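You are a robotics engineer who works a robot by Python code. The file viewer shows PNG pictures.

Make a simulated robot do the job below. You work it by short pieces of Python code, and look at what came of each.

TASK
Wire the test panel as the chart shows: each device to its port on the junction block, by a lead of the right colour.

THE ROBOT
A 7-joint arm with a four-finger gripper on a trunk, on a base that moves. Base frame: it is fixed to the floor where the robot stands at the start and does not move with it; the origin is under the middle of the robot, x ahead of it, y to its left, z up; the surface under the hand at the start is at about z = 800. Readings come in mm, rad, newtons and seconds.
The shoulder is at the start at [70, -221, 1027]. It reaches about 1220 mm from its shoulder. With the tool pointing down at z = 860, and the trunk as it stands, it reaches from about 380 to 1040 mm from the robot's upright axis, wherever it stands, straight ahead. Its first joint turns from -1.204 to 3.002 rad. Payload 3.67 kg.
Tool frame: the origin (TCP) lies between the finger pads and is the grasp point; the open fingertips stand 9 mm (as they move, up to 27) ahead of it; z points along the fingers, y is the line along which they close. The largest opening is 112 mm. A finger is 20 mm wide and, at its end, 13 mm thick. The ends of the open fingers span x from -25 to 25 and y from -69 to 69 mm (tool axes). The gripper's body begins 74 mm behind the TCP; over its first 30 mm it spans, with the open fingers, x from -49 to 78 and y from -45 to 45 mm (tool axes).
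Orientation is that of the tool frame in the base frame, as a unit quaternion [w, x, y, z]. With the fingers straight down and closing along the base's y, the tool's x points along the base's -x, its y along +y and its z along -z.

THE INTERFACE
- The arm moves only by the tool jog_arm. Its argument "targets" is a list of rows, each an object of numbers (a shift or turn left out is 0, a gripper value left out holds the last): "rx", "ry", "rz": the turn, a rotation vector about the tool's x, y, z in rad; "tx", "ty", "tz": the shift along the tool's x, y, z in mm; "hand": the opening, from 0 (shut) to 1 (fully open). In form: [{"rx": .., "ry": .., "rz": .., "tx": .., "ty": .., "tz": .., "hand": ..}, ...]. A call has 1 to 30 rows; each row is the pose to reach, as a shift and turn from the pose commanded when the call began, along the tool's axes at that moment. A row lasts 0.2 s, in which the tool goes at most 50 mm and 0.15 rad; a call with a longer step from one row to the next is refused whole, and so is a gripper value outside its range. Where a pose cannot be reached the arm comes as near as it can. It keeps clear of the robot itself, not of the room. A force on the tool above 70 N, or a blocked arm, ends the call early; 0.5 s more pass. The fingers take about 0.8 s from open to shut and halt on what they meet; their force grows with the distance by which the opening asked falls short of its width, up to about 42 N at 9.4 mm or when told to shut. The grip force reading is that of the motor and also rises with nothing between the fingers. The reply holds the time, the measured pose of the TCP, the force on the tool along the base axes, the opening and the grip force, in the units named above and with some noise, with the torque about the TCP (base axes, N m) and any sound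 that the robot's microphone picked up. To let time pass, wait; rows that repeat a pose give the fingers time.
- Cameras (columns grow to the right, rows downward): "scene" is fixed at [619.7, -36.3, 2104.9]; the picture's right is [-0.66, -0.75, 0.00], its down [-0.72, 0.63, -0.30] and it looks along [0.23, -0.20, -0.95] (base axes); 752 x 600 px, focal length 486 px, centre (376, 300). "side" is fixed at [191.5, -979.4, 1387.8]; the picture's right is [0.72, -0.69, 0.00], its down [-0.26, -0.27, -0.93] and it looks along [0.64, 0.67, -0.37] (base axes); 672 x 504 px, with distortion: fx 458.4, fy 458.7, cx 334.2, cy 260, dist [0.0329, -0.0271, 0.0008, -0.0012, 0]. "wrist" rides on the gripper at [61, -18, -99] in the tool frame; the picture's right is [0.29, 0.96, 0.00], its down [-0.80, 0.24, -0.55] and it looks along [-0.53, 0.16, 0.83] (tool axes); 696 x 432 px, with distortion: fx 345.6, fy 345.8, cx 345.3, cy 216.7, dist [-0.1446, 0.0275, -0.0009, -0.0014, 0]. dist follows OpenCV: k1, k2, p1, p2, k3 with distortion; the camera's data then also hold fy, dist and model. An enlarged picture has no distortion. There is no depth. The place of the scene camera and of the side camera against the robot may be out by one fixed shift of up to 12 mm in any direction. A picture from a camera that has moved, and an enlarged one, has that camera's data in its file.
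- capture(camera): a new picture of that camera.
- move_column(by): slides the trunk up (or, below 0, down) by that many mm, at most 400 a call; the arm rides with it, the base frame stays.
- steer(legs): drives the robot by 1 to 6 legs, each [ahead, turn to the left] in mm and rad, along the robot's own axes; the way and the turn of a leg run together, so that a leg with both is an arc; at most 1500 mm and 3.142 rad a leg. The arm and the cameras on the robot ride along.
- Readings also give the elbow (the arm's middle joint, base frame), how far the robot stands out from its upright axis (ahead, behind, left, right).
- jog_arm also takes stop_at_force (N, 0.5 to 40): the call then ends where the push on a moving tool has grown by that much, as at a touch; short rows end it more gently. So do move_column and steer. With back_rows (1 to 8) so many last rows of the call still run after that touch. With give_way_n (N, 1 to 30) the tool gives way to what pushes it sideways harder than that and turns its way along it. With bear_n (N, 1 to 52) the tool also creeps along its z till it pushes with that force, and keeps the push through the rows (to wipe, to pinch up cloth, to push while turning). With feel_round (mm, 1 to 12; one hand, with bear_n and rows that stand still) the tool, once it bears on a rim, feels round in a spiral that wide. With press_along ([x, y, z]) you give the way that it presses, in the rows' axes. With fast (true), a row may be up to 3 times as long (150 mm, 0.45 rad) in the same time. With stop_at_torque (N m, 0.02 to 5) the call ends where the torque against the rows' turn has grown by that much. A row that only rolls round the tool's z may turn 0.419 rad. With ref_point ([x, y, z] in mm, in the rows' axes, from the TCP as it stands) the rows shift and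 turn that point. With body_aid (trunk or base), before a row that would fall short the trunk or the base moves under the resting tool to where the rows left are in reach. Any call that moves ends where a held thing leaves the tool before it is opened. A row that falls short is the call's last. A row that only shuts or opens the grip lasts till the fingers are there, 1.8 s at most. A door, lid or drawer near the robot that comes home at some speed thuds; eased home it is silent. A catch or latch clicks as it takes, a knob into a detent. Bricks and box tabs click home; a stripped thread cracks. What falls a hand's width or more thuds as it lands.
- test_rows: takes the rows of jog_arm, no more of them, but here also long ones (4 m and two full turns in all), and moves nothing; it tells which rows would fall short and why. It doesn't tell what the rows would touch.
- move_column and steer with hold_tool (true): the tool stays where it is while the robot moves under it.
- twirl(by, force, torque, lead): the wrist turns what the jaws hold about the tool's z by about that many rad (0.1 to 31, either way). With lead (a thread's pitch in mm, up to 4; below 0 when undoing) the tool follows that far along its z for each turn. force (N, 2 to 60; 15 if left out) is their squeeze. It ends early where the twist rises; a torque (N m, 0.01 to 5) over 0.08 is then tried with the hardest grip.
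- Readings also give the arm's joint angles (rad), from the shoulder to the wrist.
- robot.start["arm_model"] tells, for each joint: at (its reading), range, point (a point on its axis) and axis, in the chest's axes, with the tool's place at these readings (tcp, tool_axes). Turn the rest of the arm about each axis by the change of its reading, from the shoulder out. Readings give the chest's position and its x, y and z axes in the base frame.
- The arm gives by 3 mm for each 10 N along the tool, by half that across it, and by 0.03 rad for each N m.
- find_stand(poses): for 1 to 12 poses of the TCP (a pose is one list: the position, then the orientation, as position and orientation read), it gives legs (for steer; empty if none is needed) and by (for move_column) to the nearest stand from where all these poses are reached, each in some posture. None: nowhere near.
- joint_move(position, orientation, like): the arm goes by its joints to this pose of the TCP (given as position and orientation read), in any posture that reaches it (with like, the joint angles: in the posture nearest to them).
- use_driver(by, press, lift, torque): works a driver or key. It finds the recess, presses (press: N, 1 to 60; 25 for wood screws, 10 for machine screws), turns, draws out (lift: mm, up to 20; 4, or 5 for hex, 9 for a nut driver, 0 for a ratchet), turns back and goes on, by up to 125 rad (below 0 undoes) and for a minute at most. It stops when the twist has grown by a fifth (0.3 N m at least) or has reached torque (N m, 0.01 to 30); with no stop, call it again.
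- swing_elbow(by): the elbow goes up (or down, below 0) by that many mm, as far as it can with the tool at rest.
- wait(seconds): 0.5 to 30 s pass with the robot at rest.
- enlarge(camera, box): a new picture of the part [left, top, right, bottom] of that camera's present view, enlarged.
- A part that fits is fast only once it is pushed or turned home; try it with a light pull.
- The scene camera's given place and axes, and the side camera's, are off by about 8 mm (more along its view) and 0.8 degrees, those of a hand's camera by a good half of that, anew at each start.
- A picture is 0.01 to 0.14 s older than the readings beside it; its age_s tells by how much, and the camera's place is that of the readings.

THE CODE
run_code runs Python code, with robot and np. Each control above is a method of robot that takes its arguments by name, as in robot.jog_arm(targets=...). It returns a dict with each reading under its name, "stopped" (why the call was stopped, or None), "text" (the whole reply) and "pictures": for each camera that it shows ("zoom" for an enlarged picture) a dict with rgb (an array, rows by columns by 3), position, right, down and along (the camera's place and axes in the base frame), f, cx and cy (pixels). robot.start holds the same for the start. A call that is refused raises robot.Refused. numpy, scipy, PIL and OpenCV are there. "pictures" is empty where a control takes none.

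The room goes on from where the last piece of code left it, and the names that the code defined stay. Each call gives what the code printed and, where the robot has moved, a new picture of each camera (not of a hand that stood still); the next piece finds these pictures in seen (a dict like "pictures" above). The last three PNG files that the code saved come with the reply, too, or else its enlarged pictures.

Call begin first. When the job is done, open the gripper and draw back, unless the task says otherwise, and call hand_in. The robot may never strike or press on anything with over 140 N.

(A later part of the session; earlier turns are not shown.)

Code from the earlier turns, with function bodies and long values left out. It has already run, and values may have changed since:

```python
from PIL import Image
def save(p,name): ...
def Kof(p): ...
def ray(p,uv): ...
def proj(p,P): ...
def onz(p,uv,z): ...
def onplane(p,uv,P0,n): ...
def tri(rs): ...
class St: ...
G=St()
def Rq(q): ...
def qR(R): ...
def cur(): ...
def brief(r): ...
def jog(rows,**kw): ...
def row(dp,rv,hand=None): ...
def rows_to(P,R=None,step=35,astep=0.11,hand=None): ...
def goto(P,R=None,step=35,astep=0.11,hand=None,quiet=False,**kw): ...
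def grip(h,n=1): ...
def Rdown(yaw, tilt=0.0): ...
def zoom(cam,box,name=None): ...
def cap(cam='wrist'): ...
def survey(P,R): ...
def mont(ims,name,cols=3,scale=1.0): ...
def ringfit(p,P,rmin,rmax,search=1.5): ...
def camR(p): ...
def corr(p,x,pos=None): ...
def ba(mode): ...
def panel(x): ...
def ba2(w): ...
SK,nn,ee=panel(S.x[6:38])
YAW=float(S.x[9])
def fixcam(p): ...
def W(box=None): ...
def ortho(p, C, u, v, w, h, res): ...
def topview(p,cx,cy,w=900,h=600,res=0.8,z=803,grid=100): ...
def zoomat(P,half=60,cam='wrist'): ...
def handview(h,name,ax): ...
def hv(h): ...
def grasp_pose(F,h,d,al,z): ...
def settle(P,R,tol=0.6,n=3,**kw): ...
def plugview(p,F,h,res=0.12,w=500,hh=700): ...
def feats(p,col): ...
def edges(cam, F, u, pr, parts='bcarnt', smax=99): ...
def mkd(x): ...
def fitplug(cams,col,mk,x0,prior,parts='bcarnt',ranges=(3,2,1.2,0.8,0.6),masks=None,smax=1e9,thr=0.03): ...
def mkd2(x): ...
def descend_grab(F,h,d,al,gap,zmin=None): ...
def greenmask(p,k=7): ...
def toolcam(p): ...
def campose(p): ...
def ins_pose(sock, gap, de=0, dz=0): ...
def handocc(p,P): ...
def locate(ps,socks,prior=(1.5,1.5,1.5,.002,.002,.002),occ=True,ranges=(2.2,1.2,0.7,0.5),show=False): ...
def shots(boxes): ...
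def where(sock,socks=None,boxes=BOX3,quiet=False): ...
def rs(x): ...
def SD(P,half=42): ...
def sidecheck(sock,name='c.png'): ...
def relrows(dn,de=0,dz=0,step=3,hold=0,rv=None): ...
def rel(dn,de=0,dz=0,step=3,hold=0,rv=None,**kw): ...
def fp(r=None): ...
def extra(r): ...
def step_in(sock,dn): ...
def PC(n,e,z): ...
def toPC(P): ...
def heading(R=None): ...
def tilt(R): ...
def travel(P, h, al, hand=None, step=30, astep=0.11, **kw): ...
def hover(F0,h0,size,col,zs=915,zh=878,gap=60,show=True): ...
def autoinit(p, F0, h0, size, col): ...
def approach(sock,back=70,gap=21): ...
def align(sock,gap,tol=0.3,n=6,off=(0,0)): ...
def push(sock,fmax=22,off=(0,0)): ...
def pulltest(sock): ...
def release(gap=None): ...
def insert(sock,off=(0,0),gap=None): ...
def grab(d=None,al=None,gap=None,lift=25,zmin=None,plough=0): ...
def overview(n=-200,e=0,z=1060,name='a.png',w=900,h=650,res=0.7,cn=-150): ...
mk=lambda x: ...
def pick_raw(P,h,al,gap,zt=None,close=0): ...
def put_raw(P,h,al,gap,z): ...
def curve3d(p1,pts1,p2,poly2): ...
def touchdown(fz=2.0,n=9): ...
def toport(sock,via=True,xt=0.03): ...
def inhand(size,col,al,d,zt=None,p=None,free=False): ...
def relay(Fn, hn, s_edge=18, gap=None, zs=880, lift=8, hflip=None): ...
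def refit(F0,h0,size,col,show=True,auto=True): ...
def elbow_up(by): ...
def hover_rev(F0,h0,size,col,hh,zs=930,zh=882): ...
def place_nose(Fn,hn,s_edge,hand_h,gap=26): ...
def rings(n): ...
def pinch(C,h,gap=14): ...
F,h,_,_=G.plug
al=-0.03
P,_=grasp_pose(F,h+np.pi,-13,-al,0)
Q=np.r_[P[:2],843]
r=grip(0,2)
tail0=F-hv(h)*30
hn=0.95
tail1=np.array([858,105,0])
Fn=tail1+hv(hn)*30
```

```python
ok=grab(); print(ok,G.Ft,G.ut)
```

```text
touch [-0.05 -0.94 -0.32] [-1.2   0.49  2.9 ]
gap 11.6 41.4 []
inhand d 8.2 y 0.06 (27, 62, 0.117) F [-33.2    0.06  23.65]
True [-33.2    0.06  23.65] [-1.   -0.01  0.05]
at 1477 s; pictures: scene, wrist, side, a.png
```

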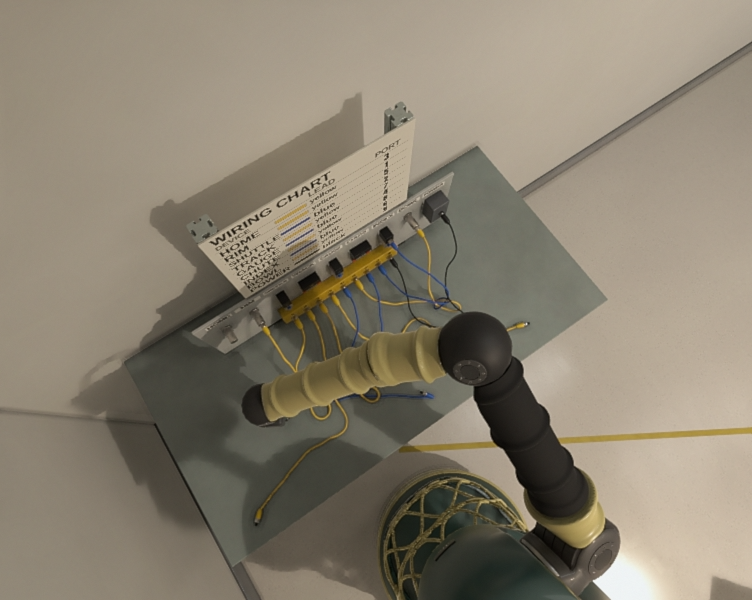

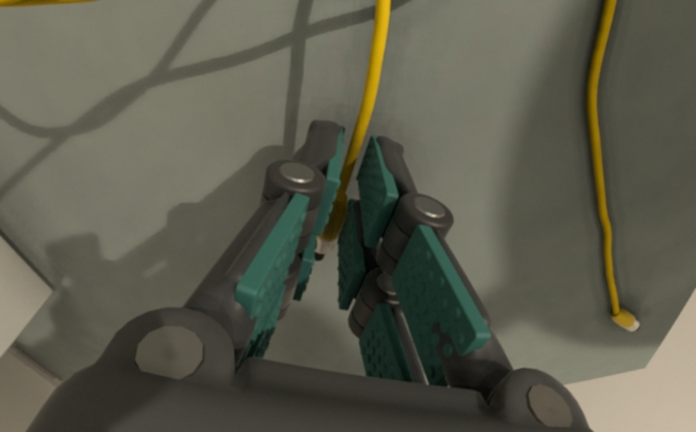

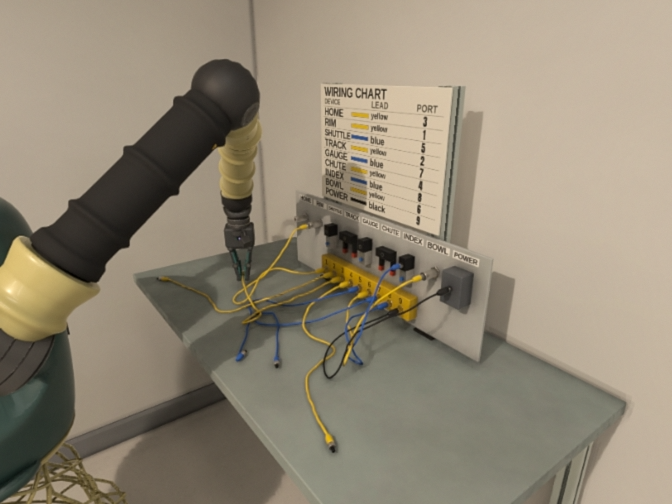

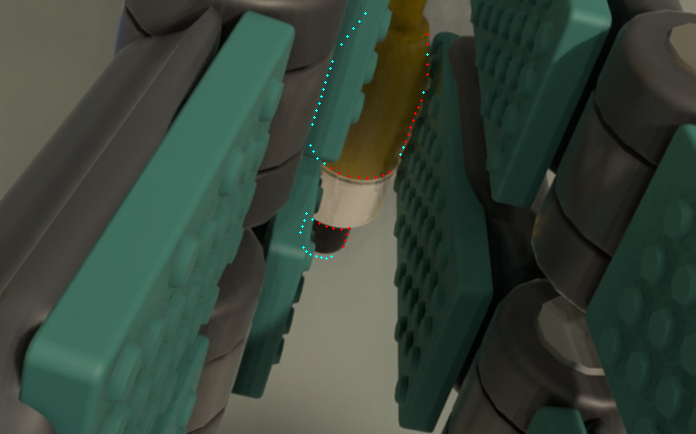

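```python
print(SK['HOME'])
travel(np.array([850,90,930]),0.7,0.05,step=12,stop_at_force=8)
travel(PC(-130,305,1000),YAW,0.05,step=12,astep=0.08,stop_at_force=8)
print(fp())
e=approach('HOME'); print(e); sidecheck('HOME','c.png')
```

```text
[1024.73   67.3   975.37]
[ 1.12  0.74 -0.7 ]
ring n, tip e, tip z: [-21.24   0.82  -0.02] dir [-0.006, 0.003] corr [-0.11  0.21  0.06] {'SHUTTLE': 43}
[-21.24   0.82  -0.02]
at 1489 s; pictures: scene, wrist, side, c.png
```

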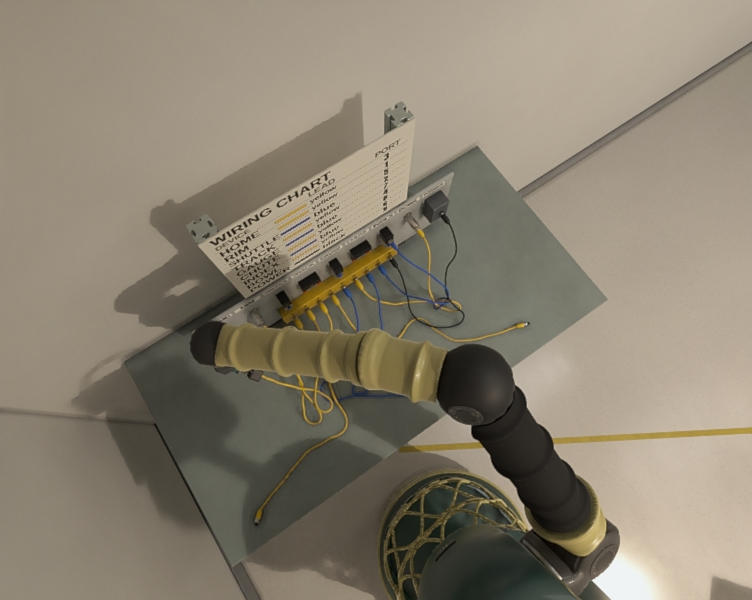

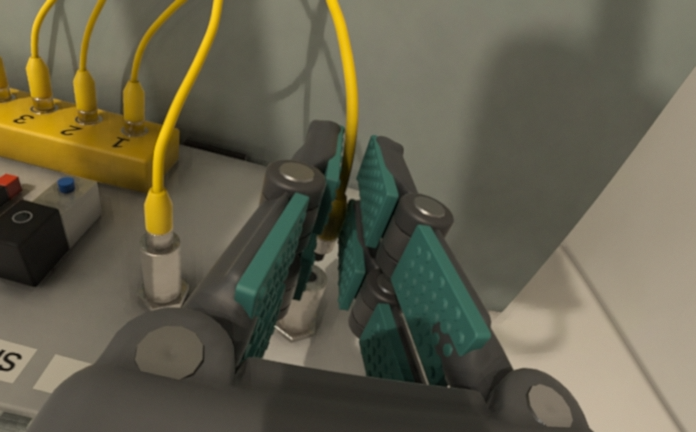

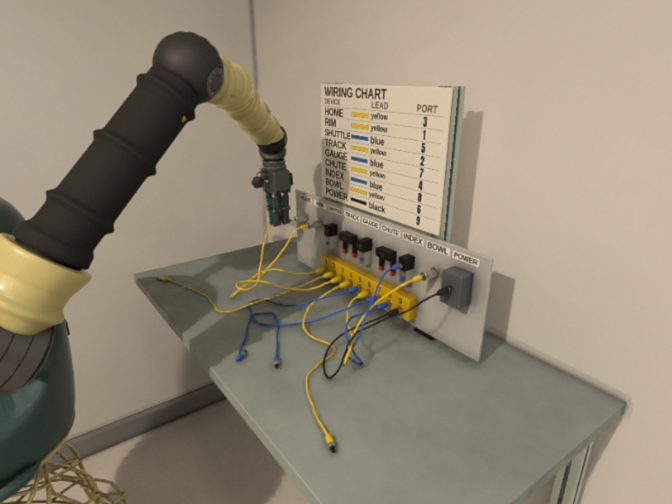

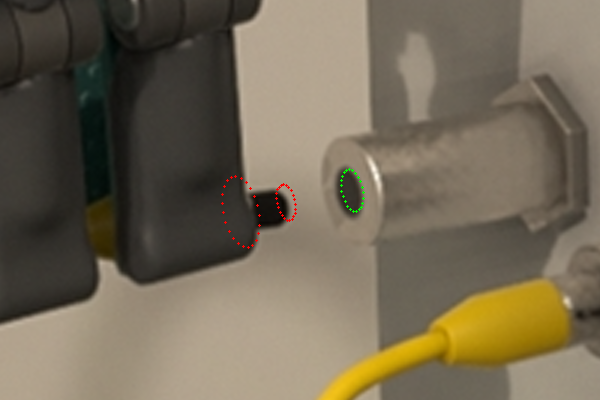

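```python
insert('HOME'); print(G.done)
```

```text
aligned [-10.93  -0.14  -0.03]
F [-0.2 -0.3  0.2] e [-8.9 -0.  -0.1] 
F [-2.6 -0.8 -0.4] e [-6.6 -0.   0.2] 
F [-7.8 -1.3  0.4] e [-4.4  0.1  0.5] 
F [-9.4  0.2  0.5] e [-3.8  0.   0.4] 
F [-9.3  0.9  0.4] e [-0.2  0.7 -0.3] ['heard: snap']
F [-9.3  0.9  0.4] e [-0.2  0.7 -0.3] ['heard: snap']
pull [ 4.97  1.04 -0.19] moved -0.23 ring -0.46 []
['6', 'BOWL', '1', 'RIM', '9', '8', 'POWER', '7', '4', 'INDEX', '5', '2', '3', 'HOME']
at 1508 s; pictures: scene, wrist, side, c.png
```

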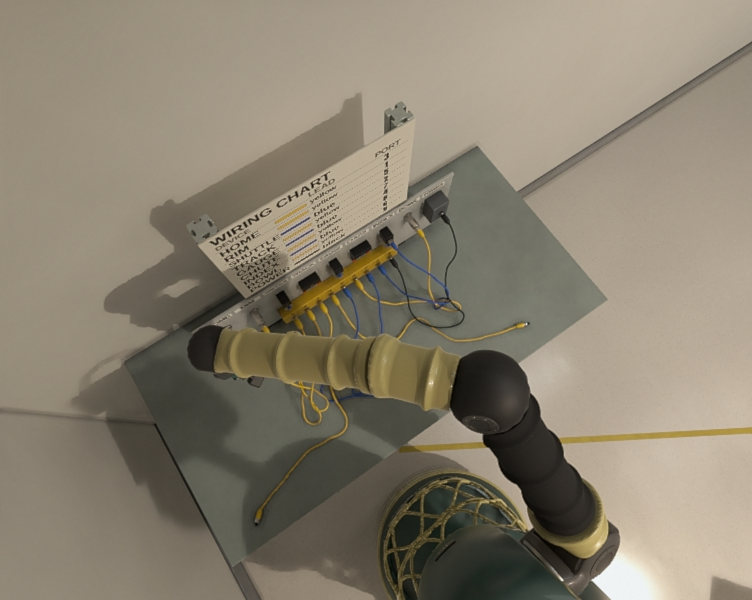

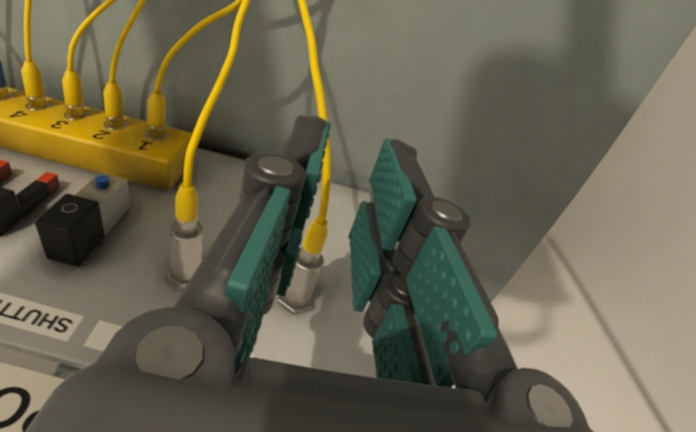

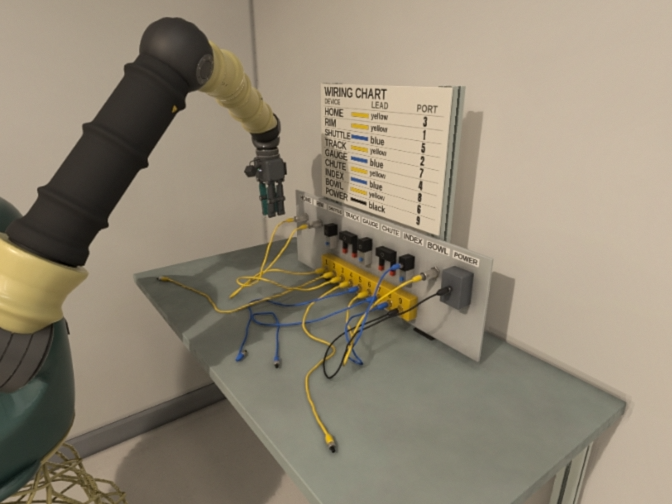

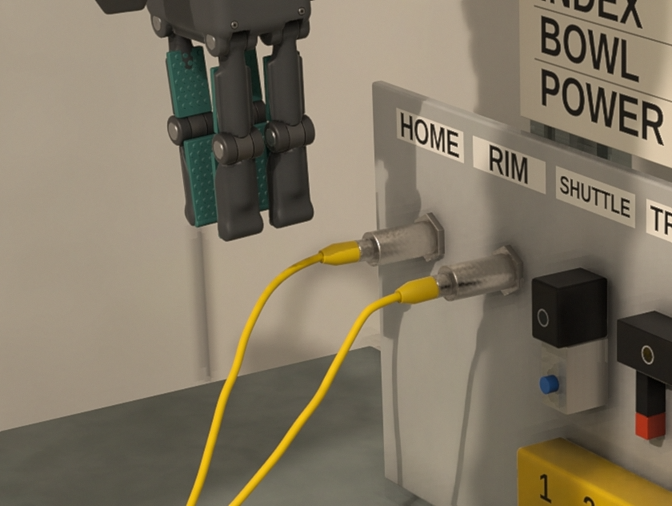

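```python
travel(PC(-150,300,1070),YAW,0.05,step=15,stop_at_force=8)
p=overview(-270,230,1080,name='a.png',cn=-230,res=0.8)
save(SD(np.array([800,-30,830]),110),'b.png')
```

```text
at 1513 s; pictures: scene, wrist, side, a.png, b.png
```

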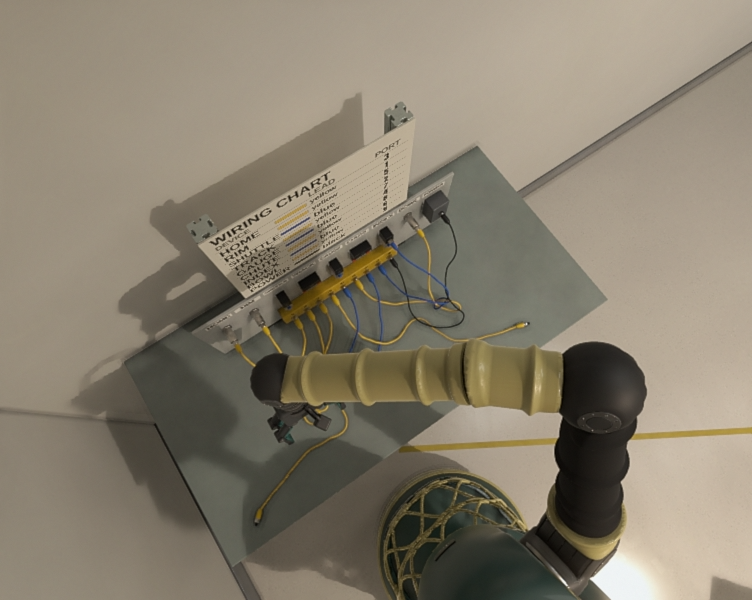

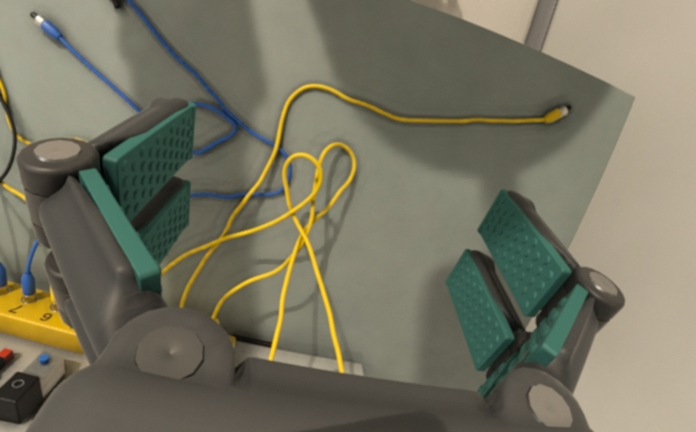

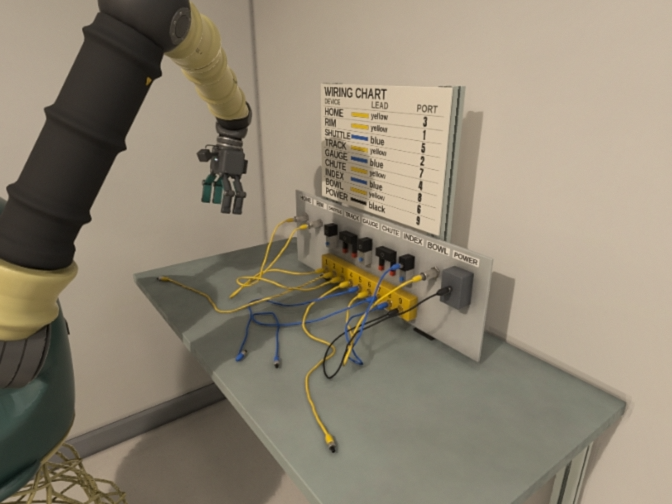

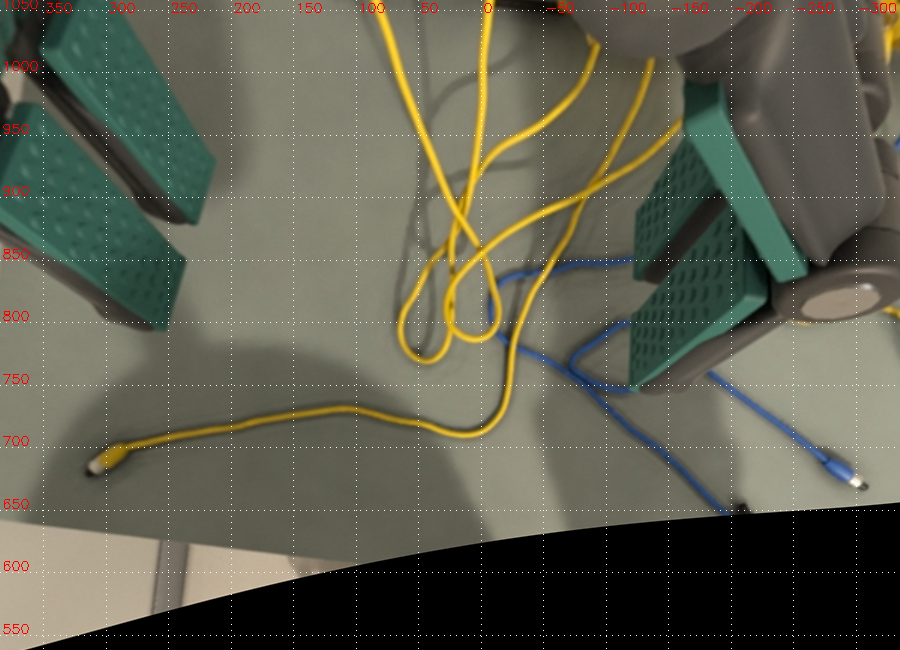

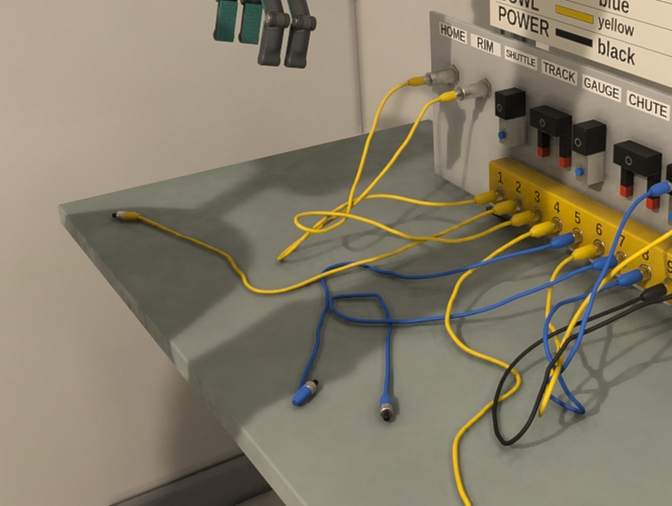

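```python
travel(np.array([720,250,1000]),1.2,0.05,hand=60/112)
hover(np.array([685,312]),2.15,'S','y')
```

```text
plug [684.08 307.65 806.  ] heading 2.222 (47, 62, 0.094) J [2.164, -0.054, 1.162, 1.758, -0.963, -1.056, -0.623]
at 1520 s; pictures: scene, wrist, side, c.png
```

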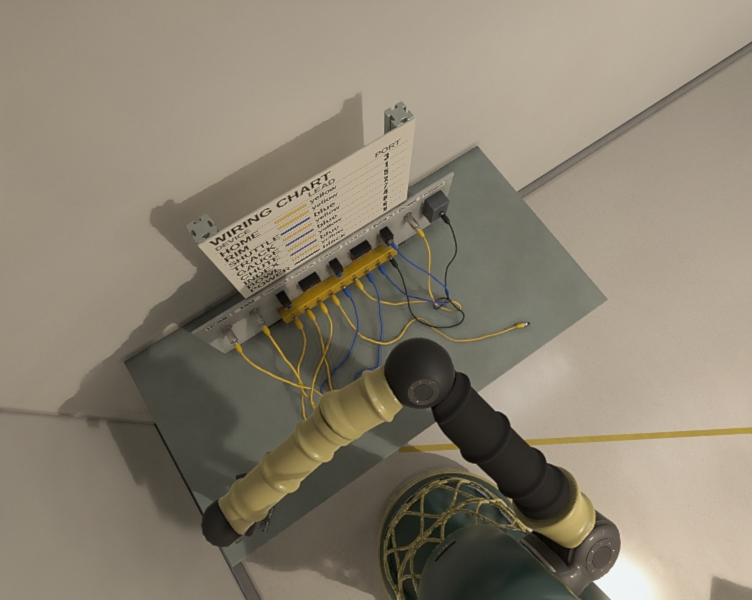

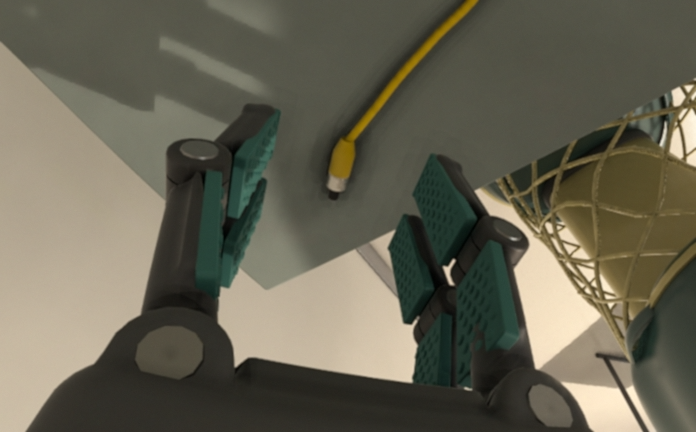

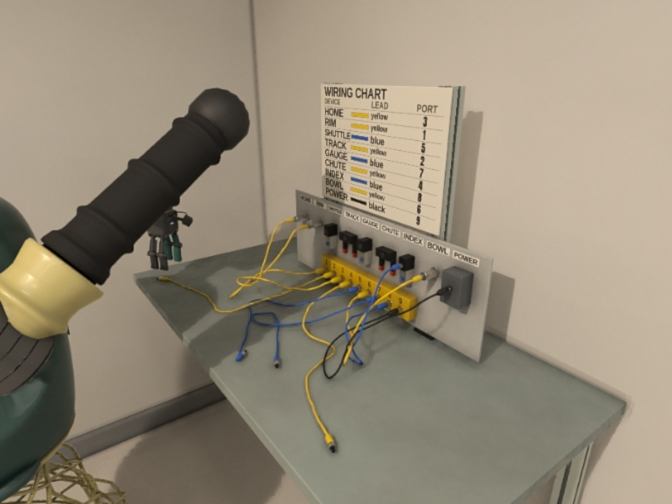

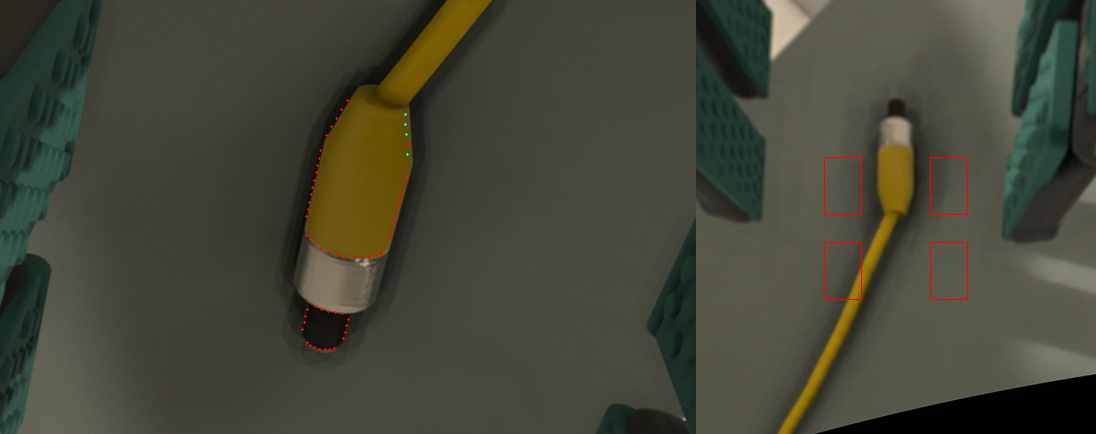

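```python
ok=grab(gap=40); print(ok,G.Ft,G.ut)
```

```text
touch [-1.4   0.02 -0.12] [-0.4   0.4   3.38]
gap 11.7 42.3 []
inhand d 10.3 y 0.25 (29, 62, 0.103) F [-35.28   0.25  23.76]
True [-35.28   0.25  23.76] [-1.    0.01  0.05]
at 1531 s; pictures: scene, wrist, side, a.png
```

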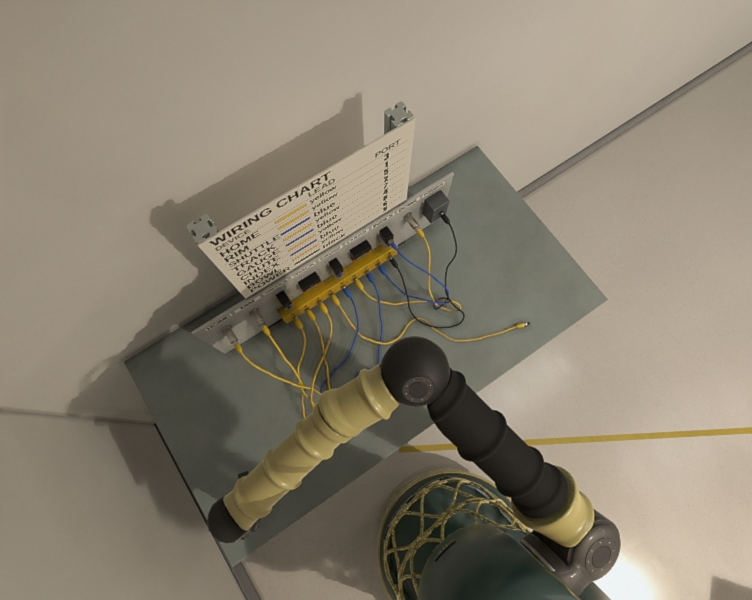

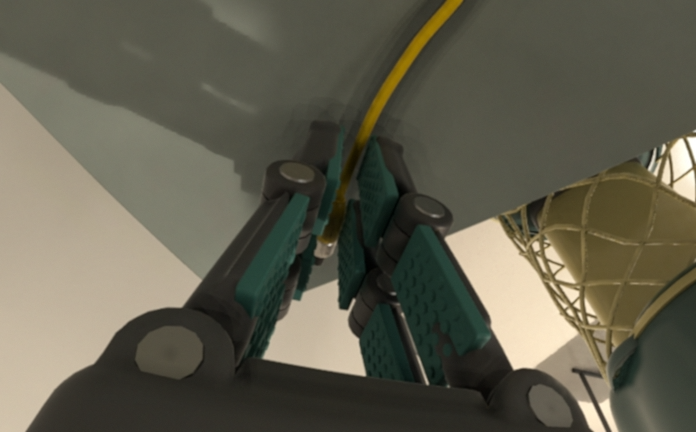

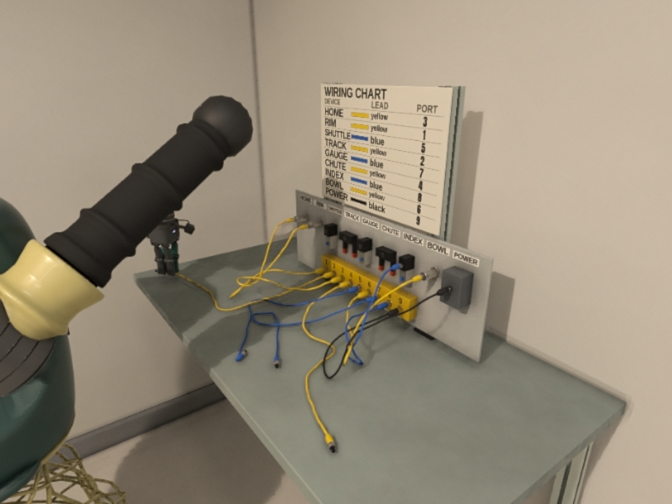

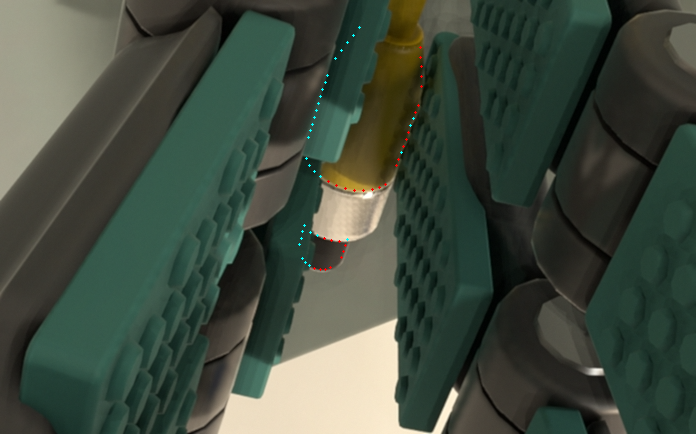

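```python
for P,hh in [((700,200,940),1.8),((680,70,1020),1.3),((690,-70,1050),0.6)]:
    travel(np.array(P),hh,0.05,step=14,astep=0.09,stop_at_force=8); print(fp(),G.last['finger_gap'])
travel(PC(-190,70,1040),YAW,0.05,step=14,astep=0.09,stop_at_force=8); print(fp())
```

```text
[ 0.68 -0.62 -0.1 ] 11.7
[-0.1   0.79 -0.8 ] 11.7
[0.9  0.92 0.3 ] 11.7
[ 0.52  0.67 -0.9 ]
at 1555 s; pictures: scene, wrist, side
```

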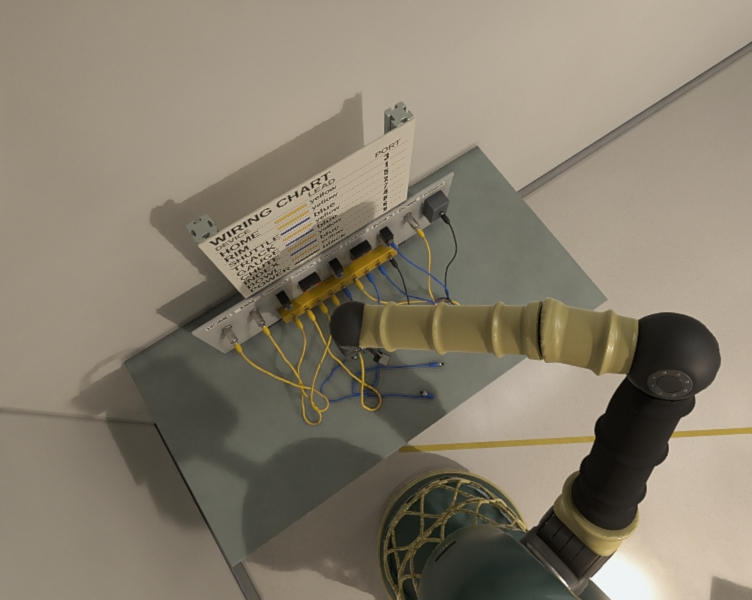

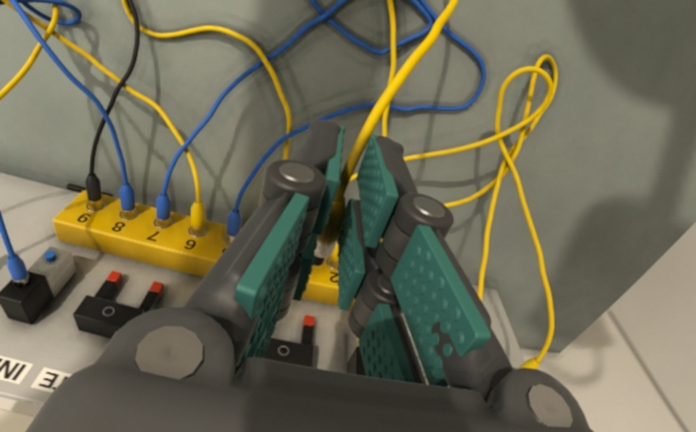

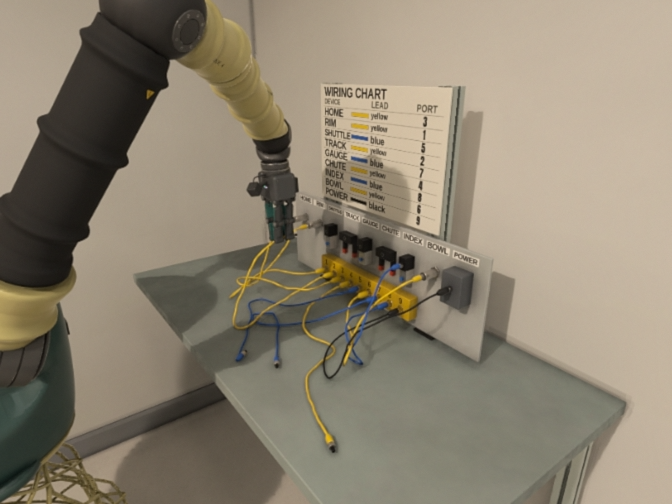

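```python
e=approach('TRACK'); print(e); sidecheck('TRACK','c.png')
```

```text
ring n, tip e, tip z: [-21.58  -0.19   1.22] dir [0.007, 0.003] corr [0.76 0.7  0.44] {'GAUGE': 50, 'CHUTE': 44}
[-21.58  -0.19   1.22]
at 1563 s; pictures: scene, wrist, side, c.png
```

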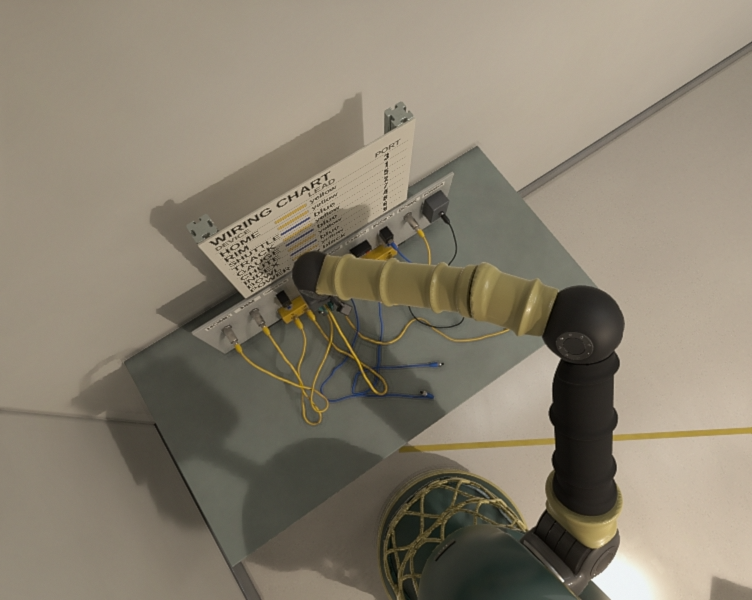

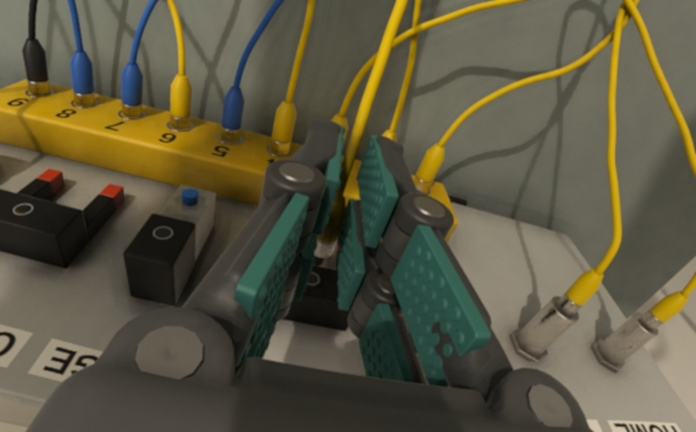

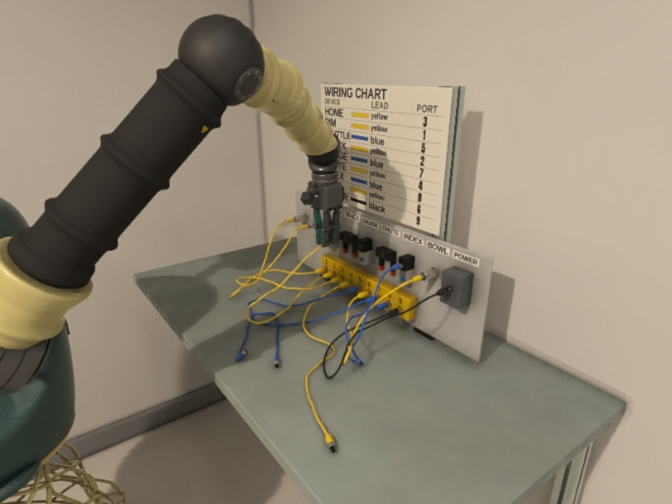

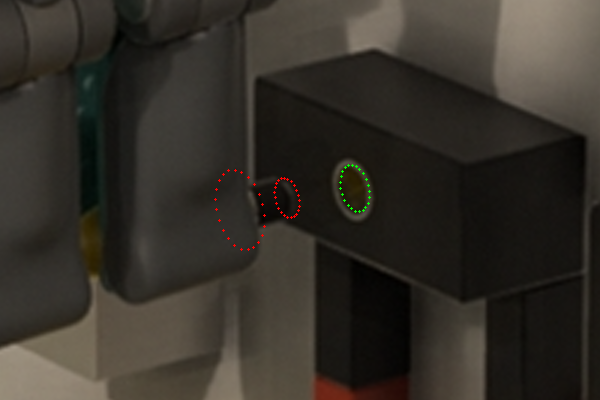

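```python
insert('TRACK'); print(G.done)
```

```text
aligned [-10.3   -0.2   -0.49]
F [-0.1 -0.1 -0. ] e [-8.9  0.   0.2] 
F [-2.3 -0.4 -1.8] e [-6.6  0.2  0.2] 
F [-5.  -1.3 -0.5] e [-5.2  0.1 -0.1] 
F [-9.6 -0.5  0. ] e [-3.3 -0.  -0.5] 
F [-8.7 -1.2 -1.1] e [-0.1  0.  -0.3] ['heard: snap']
F [-8.7 -1.2 -1.1] e [-0.1  0.  -0.3] ['heard: snap']
pull [3.54 1.86 0.01] moved -0.26 ring -0.33 []
['6', 'BOWL', '1', 'RIM', '9', '8', 'POWER', '7', '4', 'INDEX', '5', '2', '3', 'HOME', 'TRACK']
at 1583 s; pictures: scene, wrist, side, c.png
```

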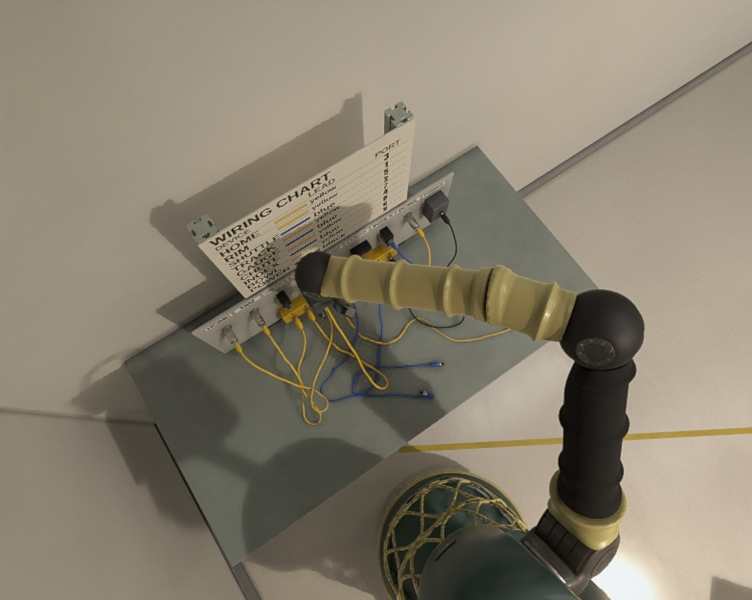

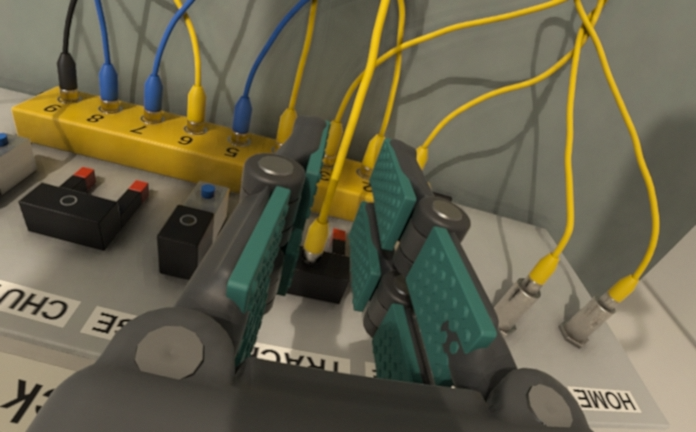

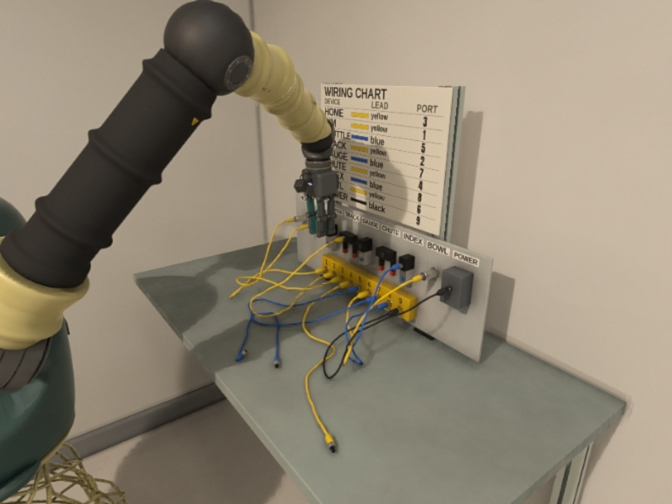

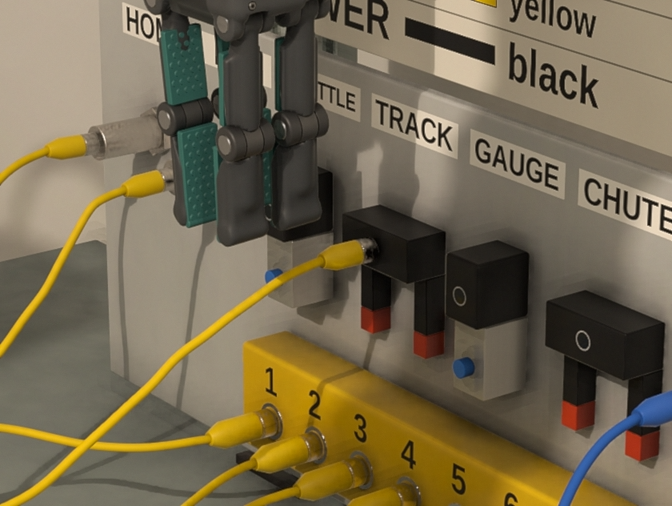

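```python
travel(PC(-150,75,1070),YAW,0.05,step=15,stop_at_force=8)
p=overview(-320,60,1060,name='a.png',cn=-250,res=0.55)
save(SD(np.array([760,-150,810]),110),'b.png'); save(W([200,60,520,300]),'c.png')
```

```text
at 1589 s; pictures: scene, wrist, side, a.png, b.png, c.png
```

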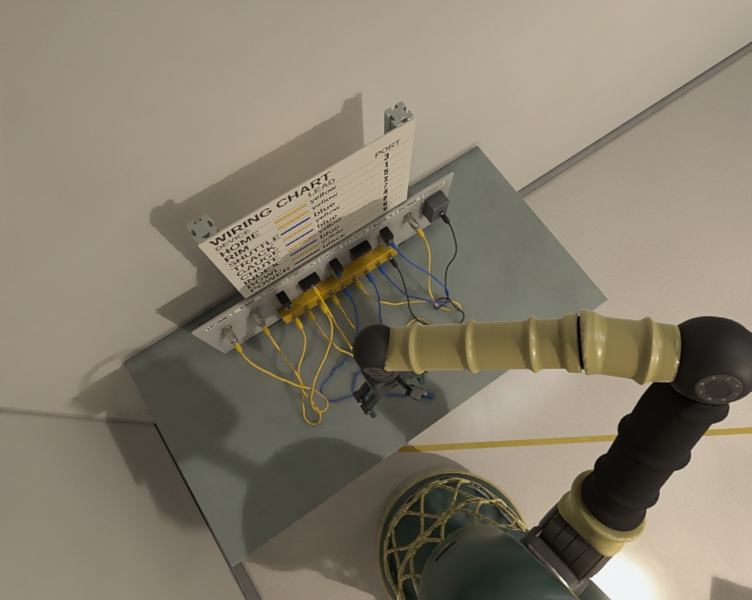

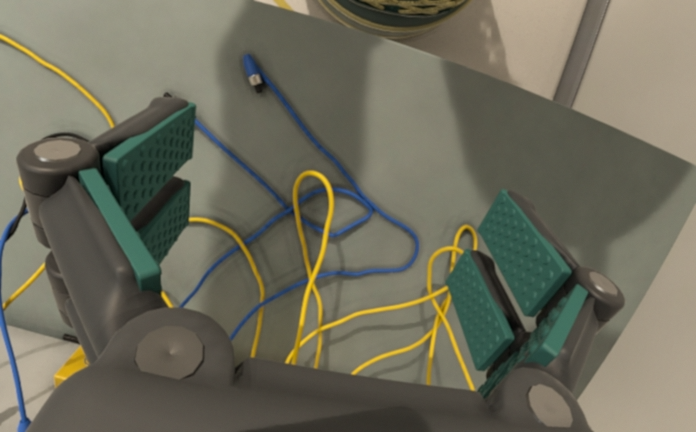

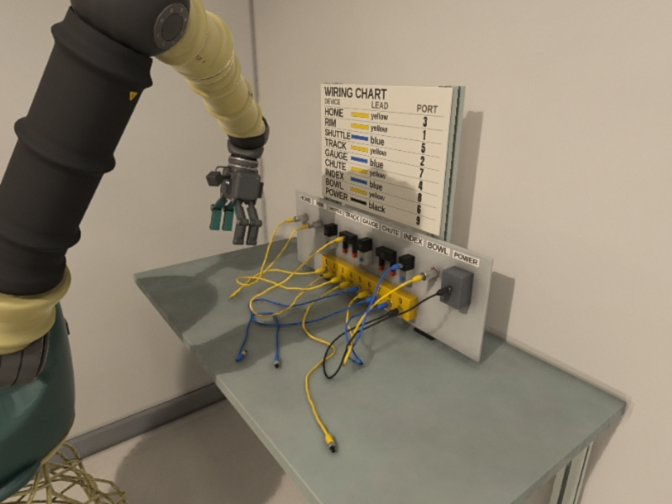

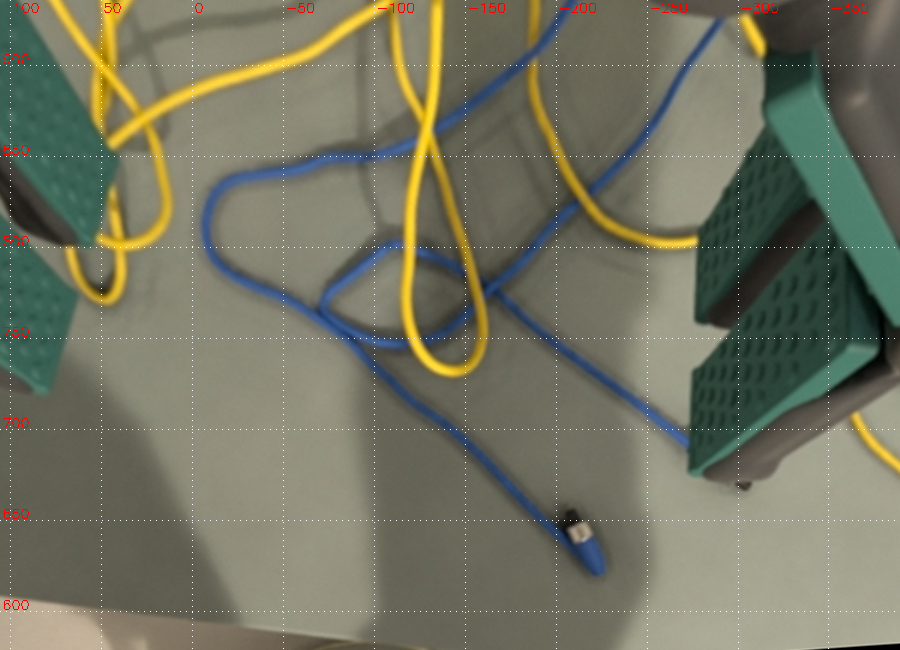

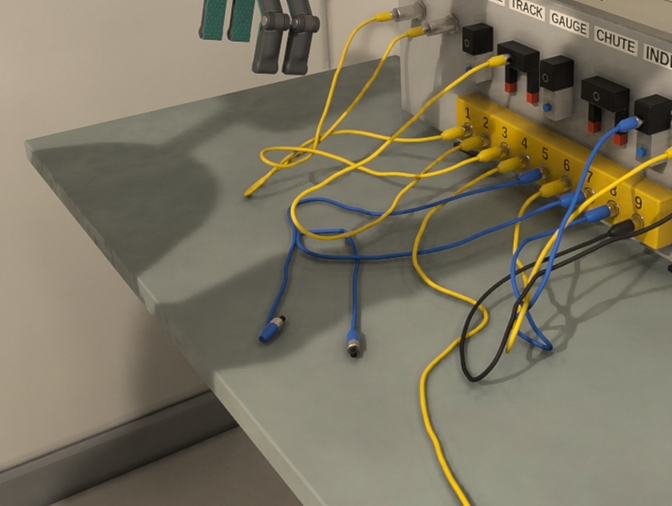

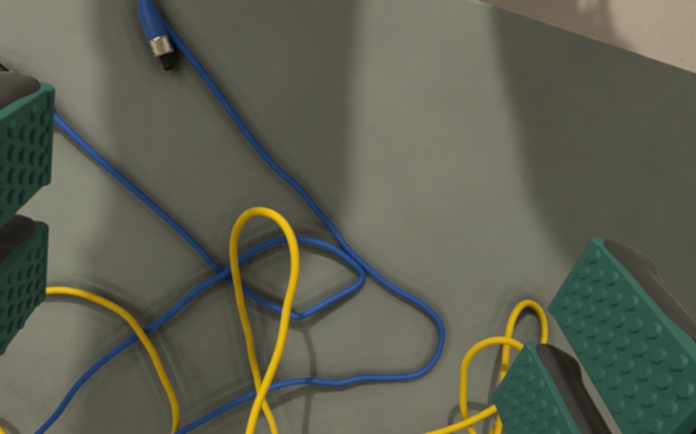

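```python
travel(np.array([660,-182,1000]),0.8,0,hand=45/112)
travel(np.array([665,-179,895]),0.8,0,step=15,stop_at_force=8)
G.last=robot.wait(seconds=0.6)
p=W(); Image.fromarray(topview(p,655,-190,600,560,0.25,z=803,grid=20)).save('a.png')
save(SD(np.array([650,-195,815]),60),'b.png')
```

```text
at 1596 s; pictures: scene, wrist, side, a.png, b.png
```

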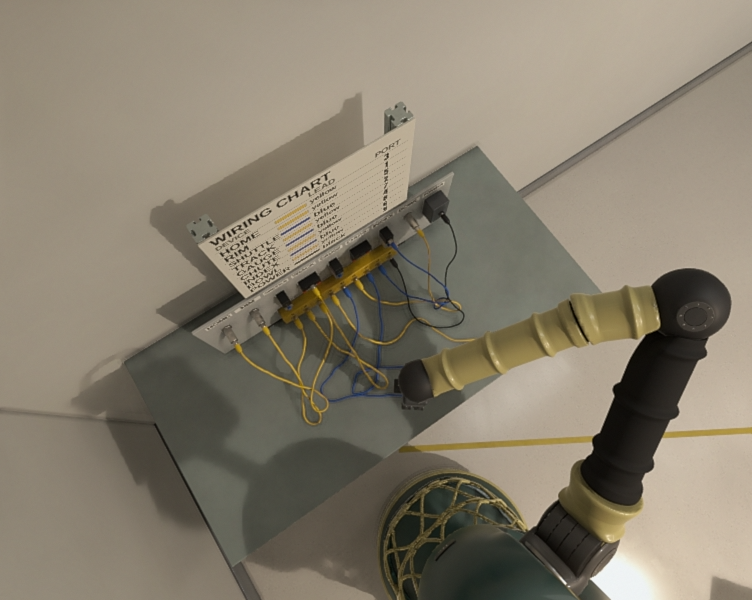

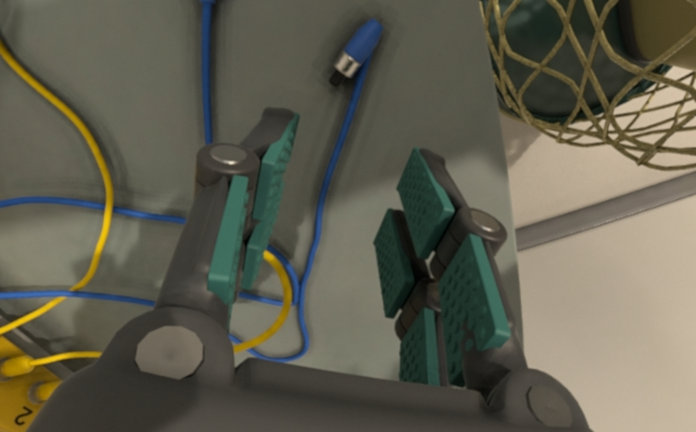

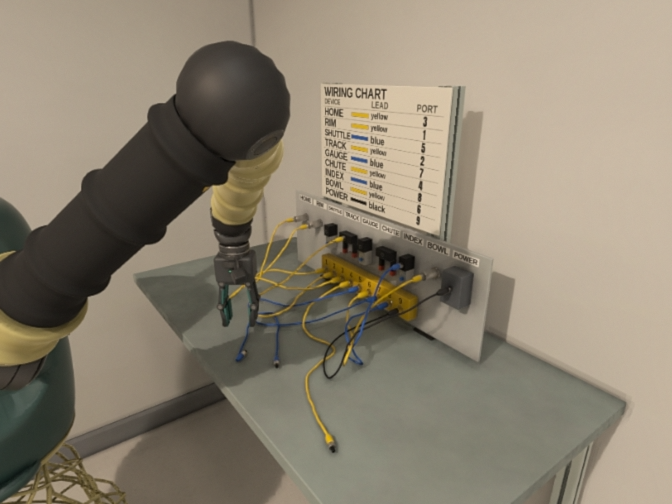

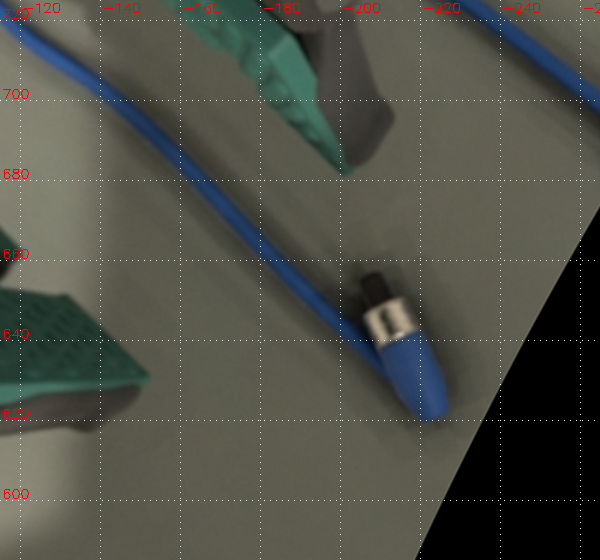

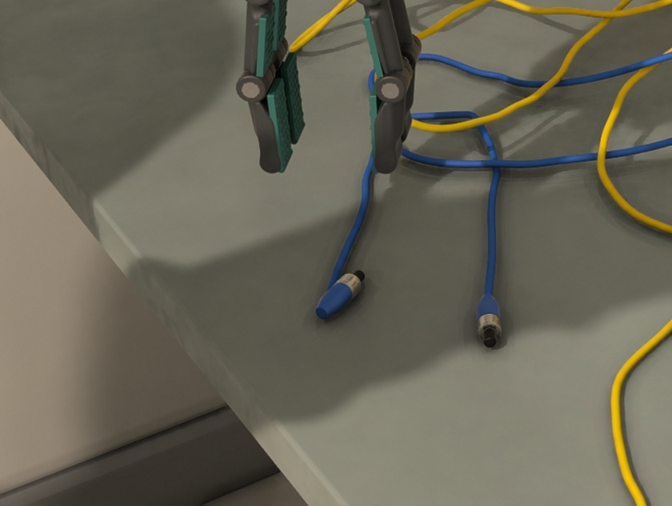

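```python
ok=pinch(np.array([671,-172.5]),0.78,15); print(ok)
if ok:
    travel(np.array([668,-168,890]),0.78,0,step=8,stop_at_force=7)
    G.last=robot.wait(seconds=1.0)
    save(SD(np.array([640,-195,850]),60),'b.png')
```

```text
touch [671.3, -171.7, 826.1] [-0.16  0.23  6.2 ]
pinch gap 3.5
True
at 1612 s; pictures: scene, wrist, side, b.png
```

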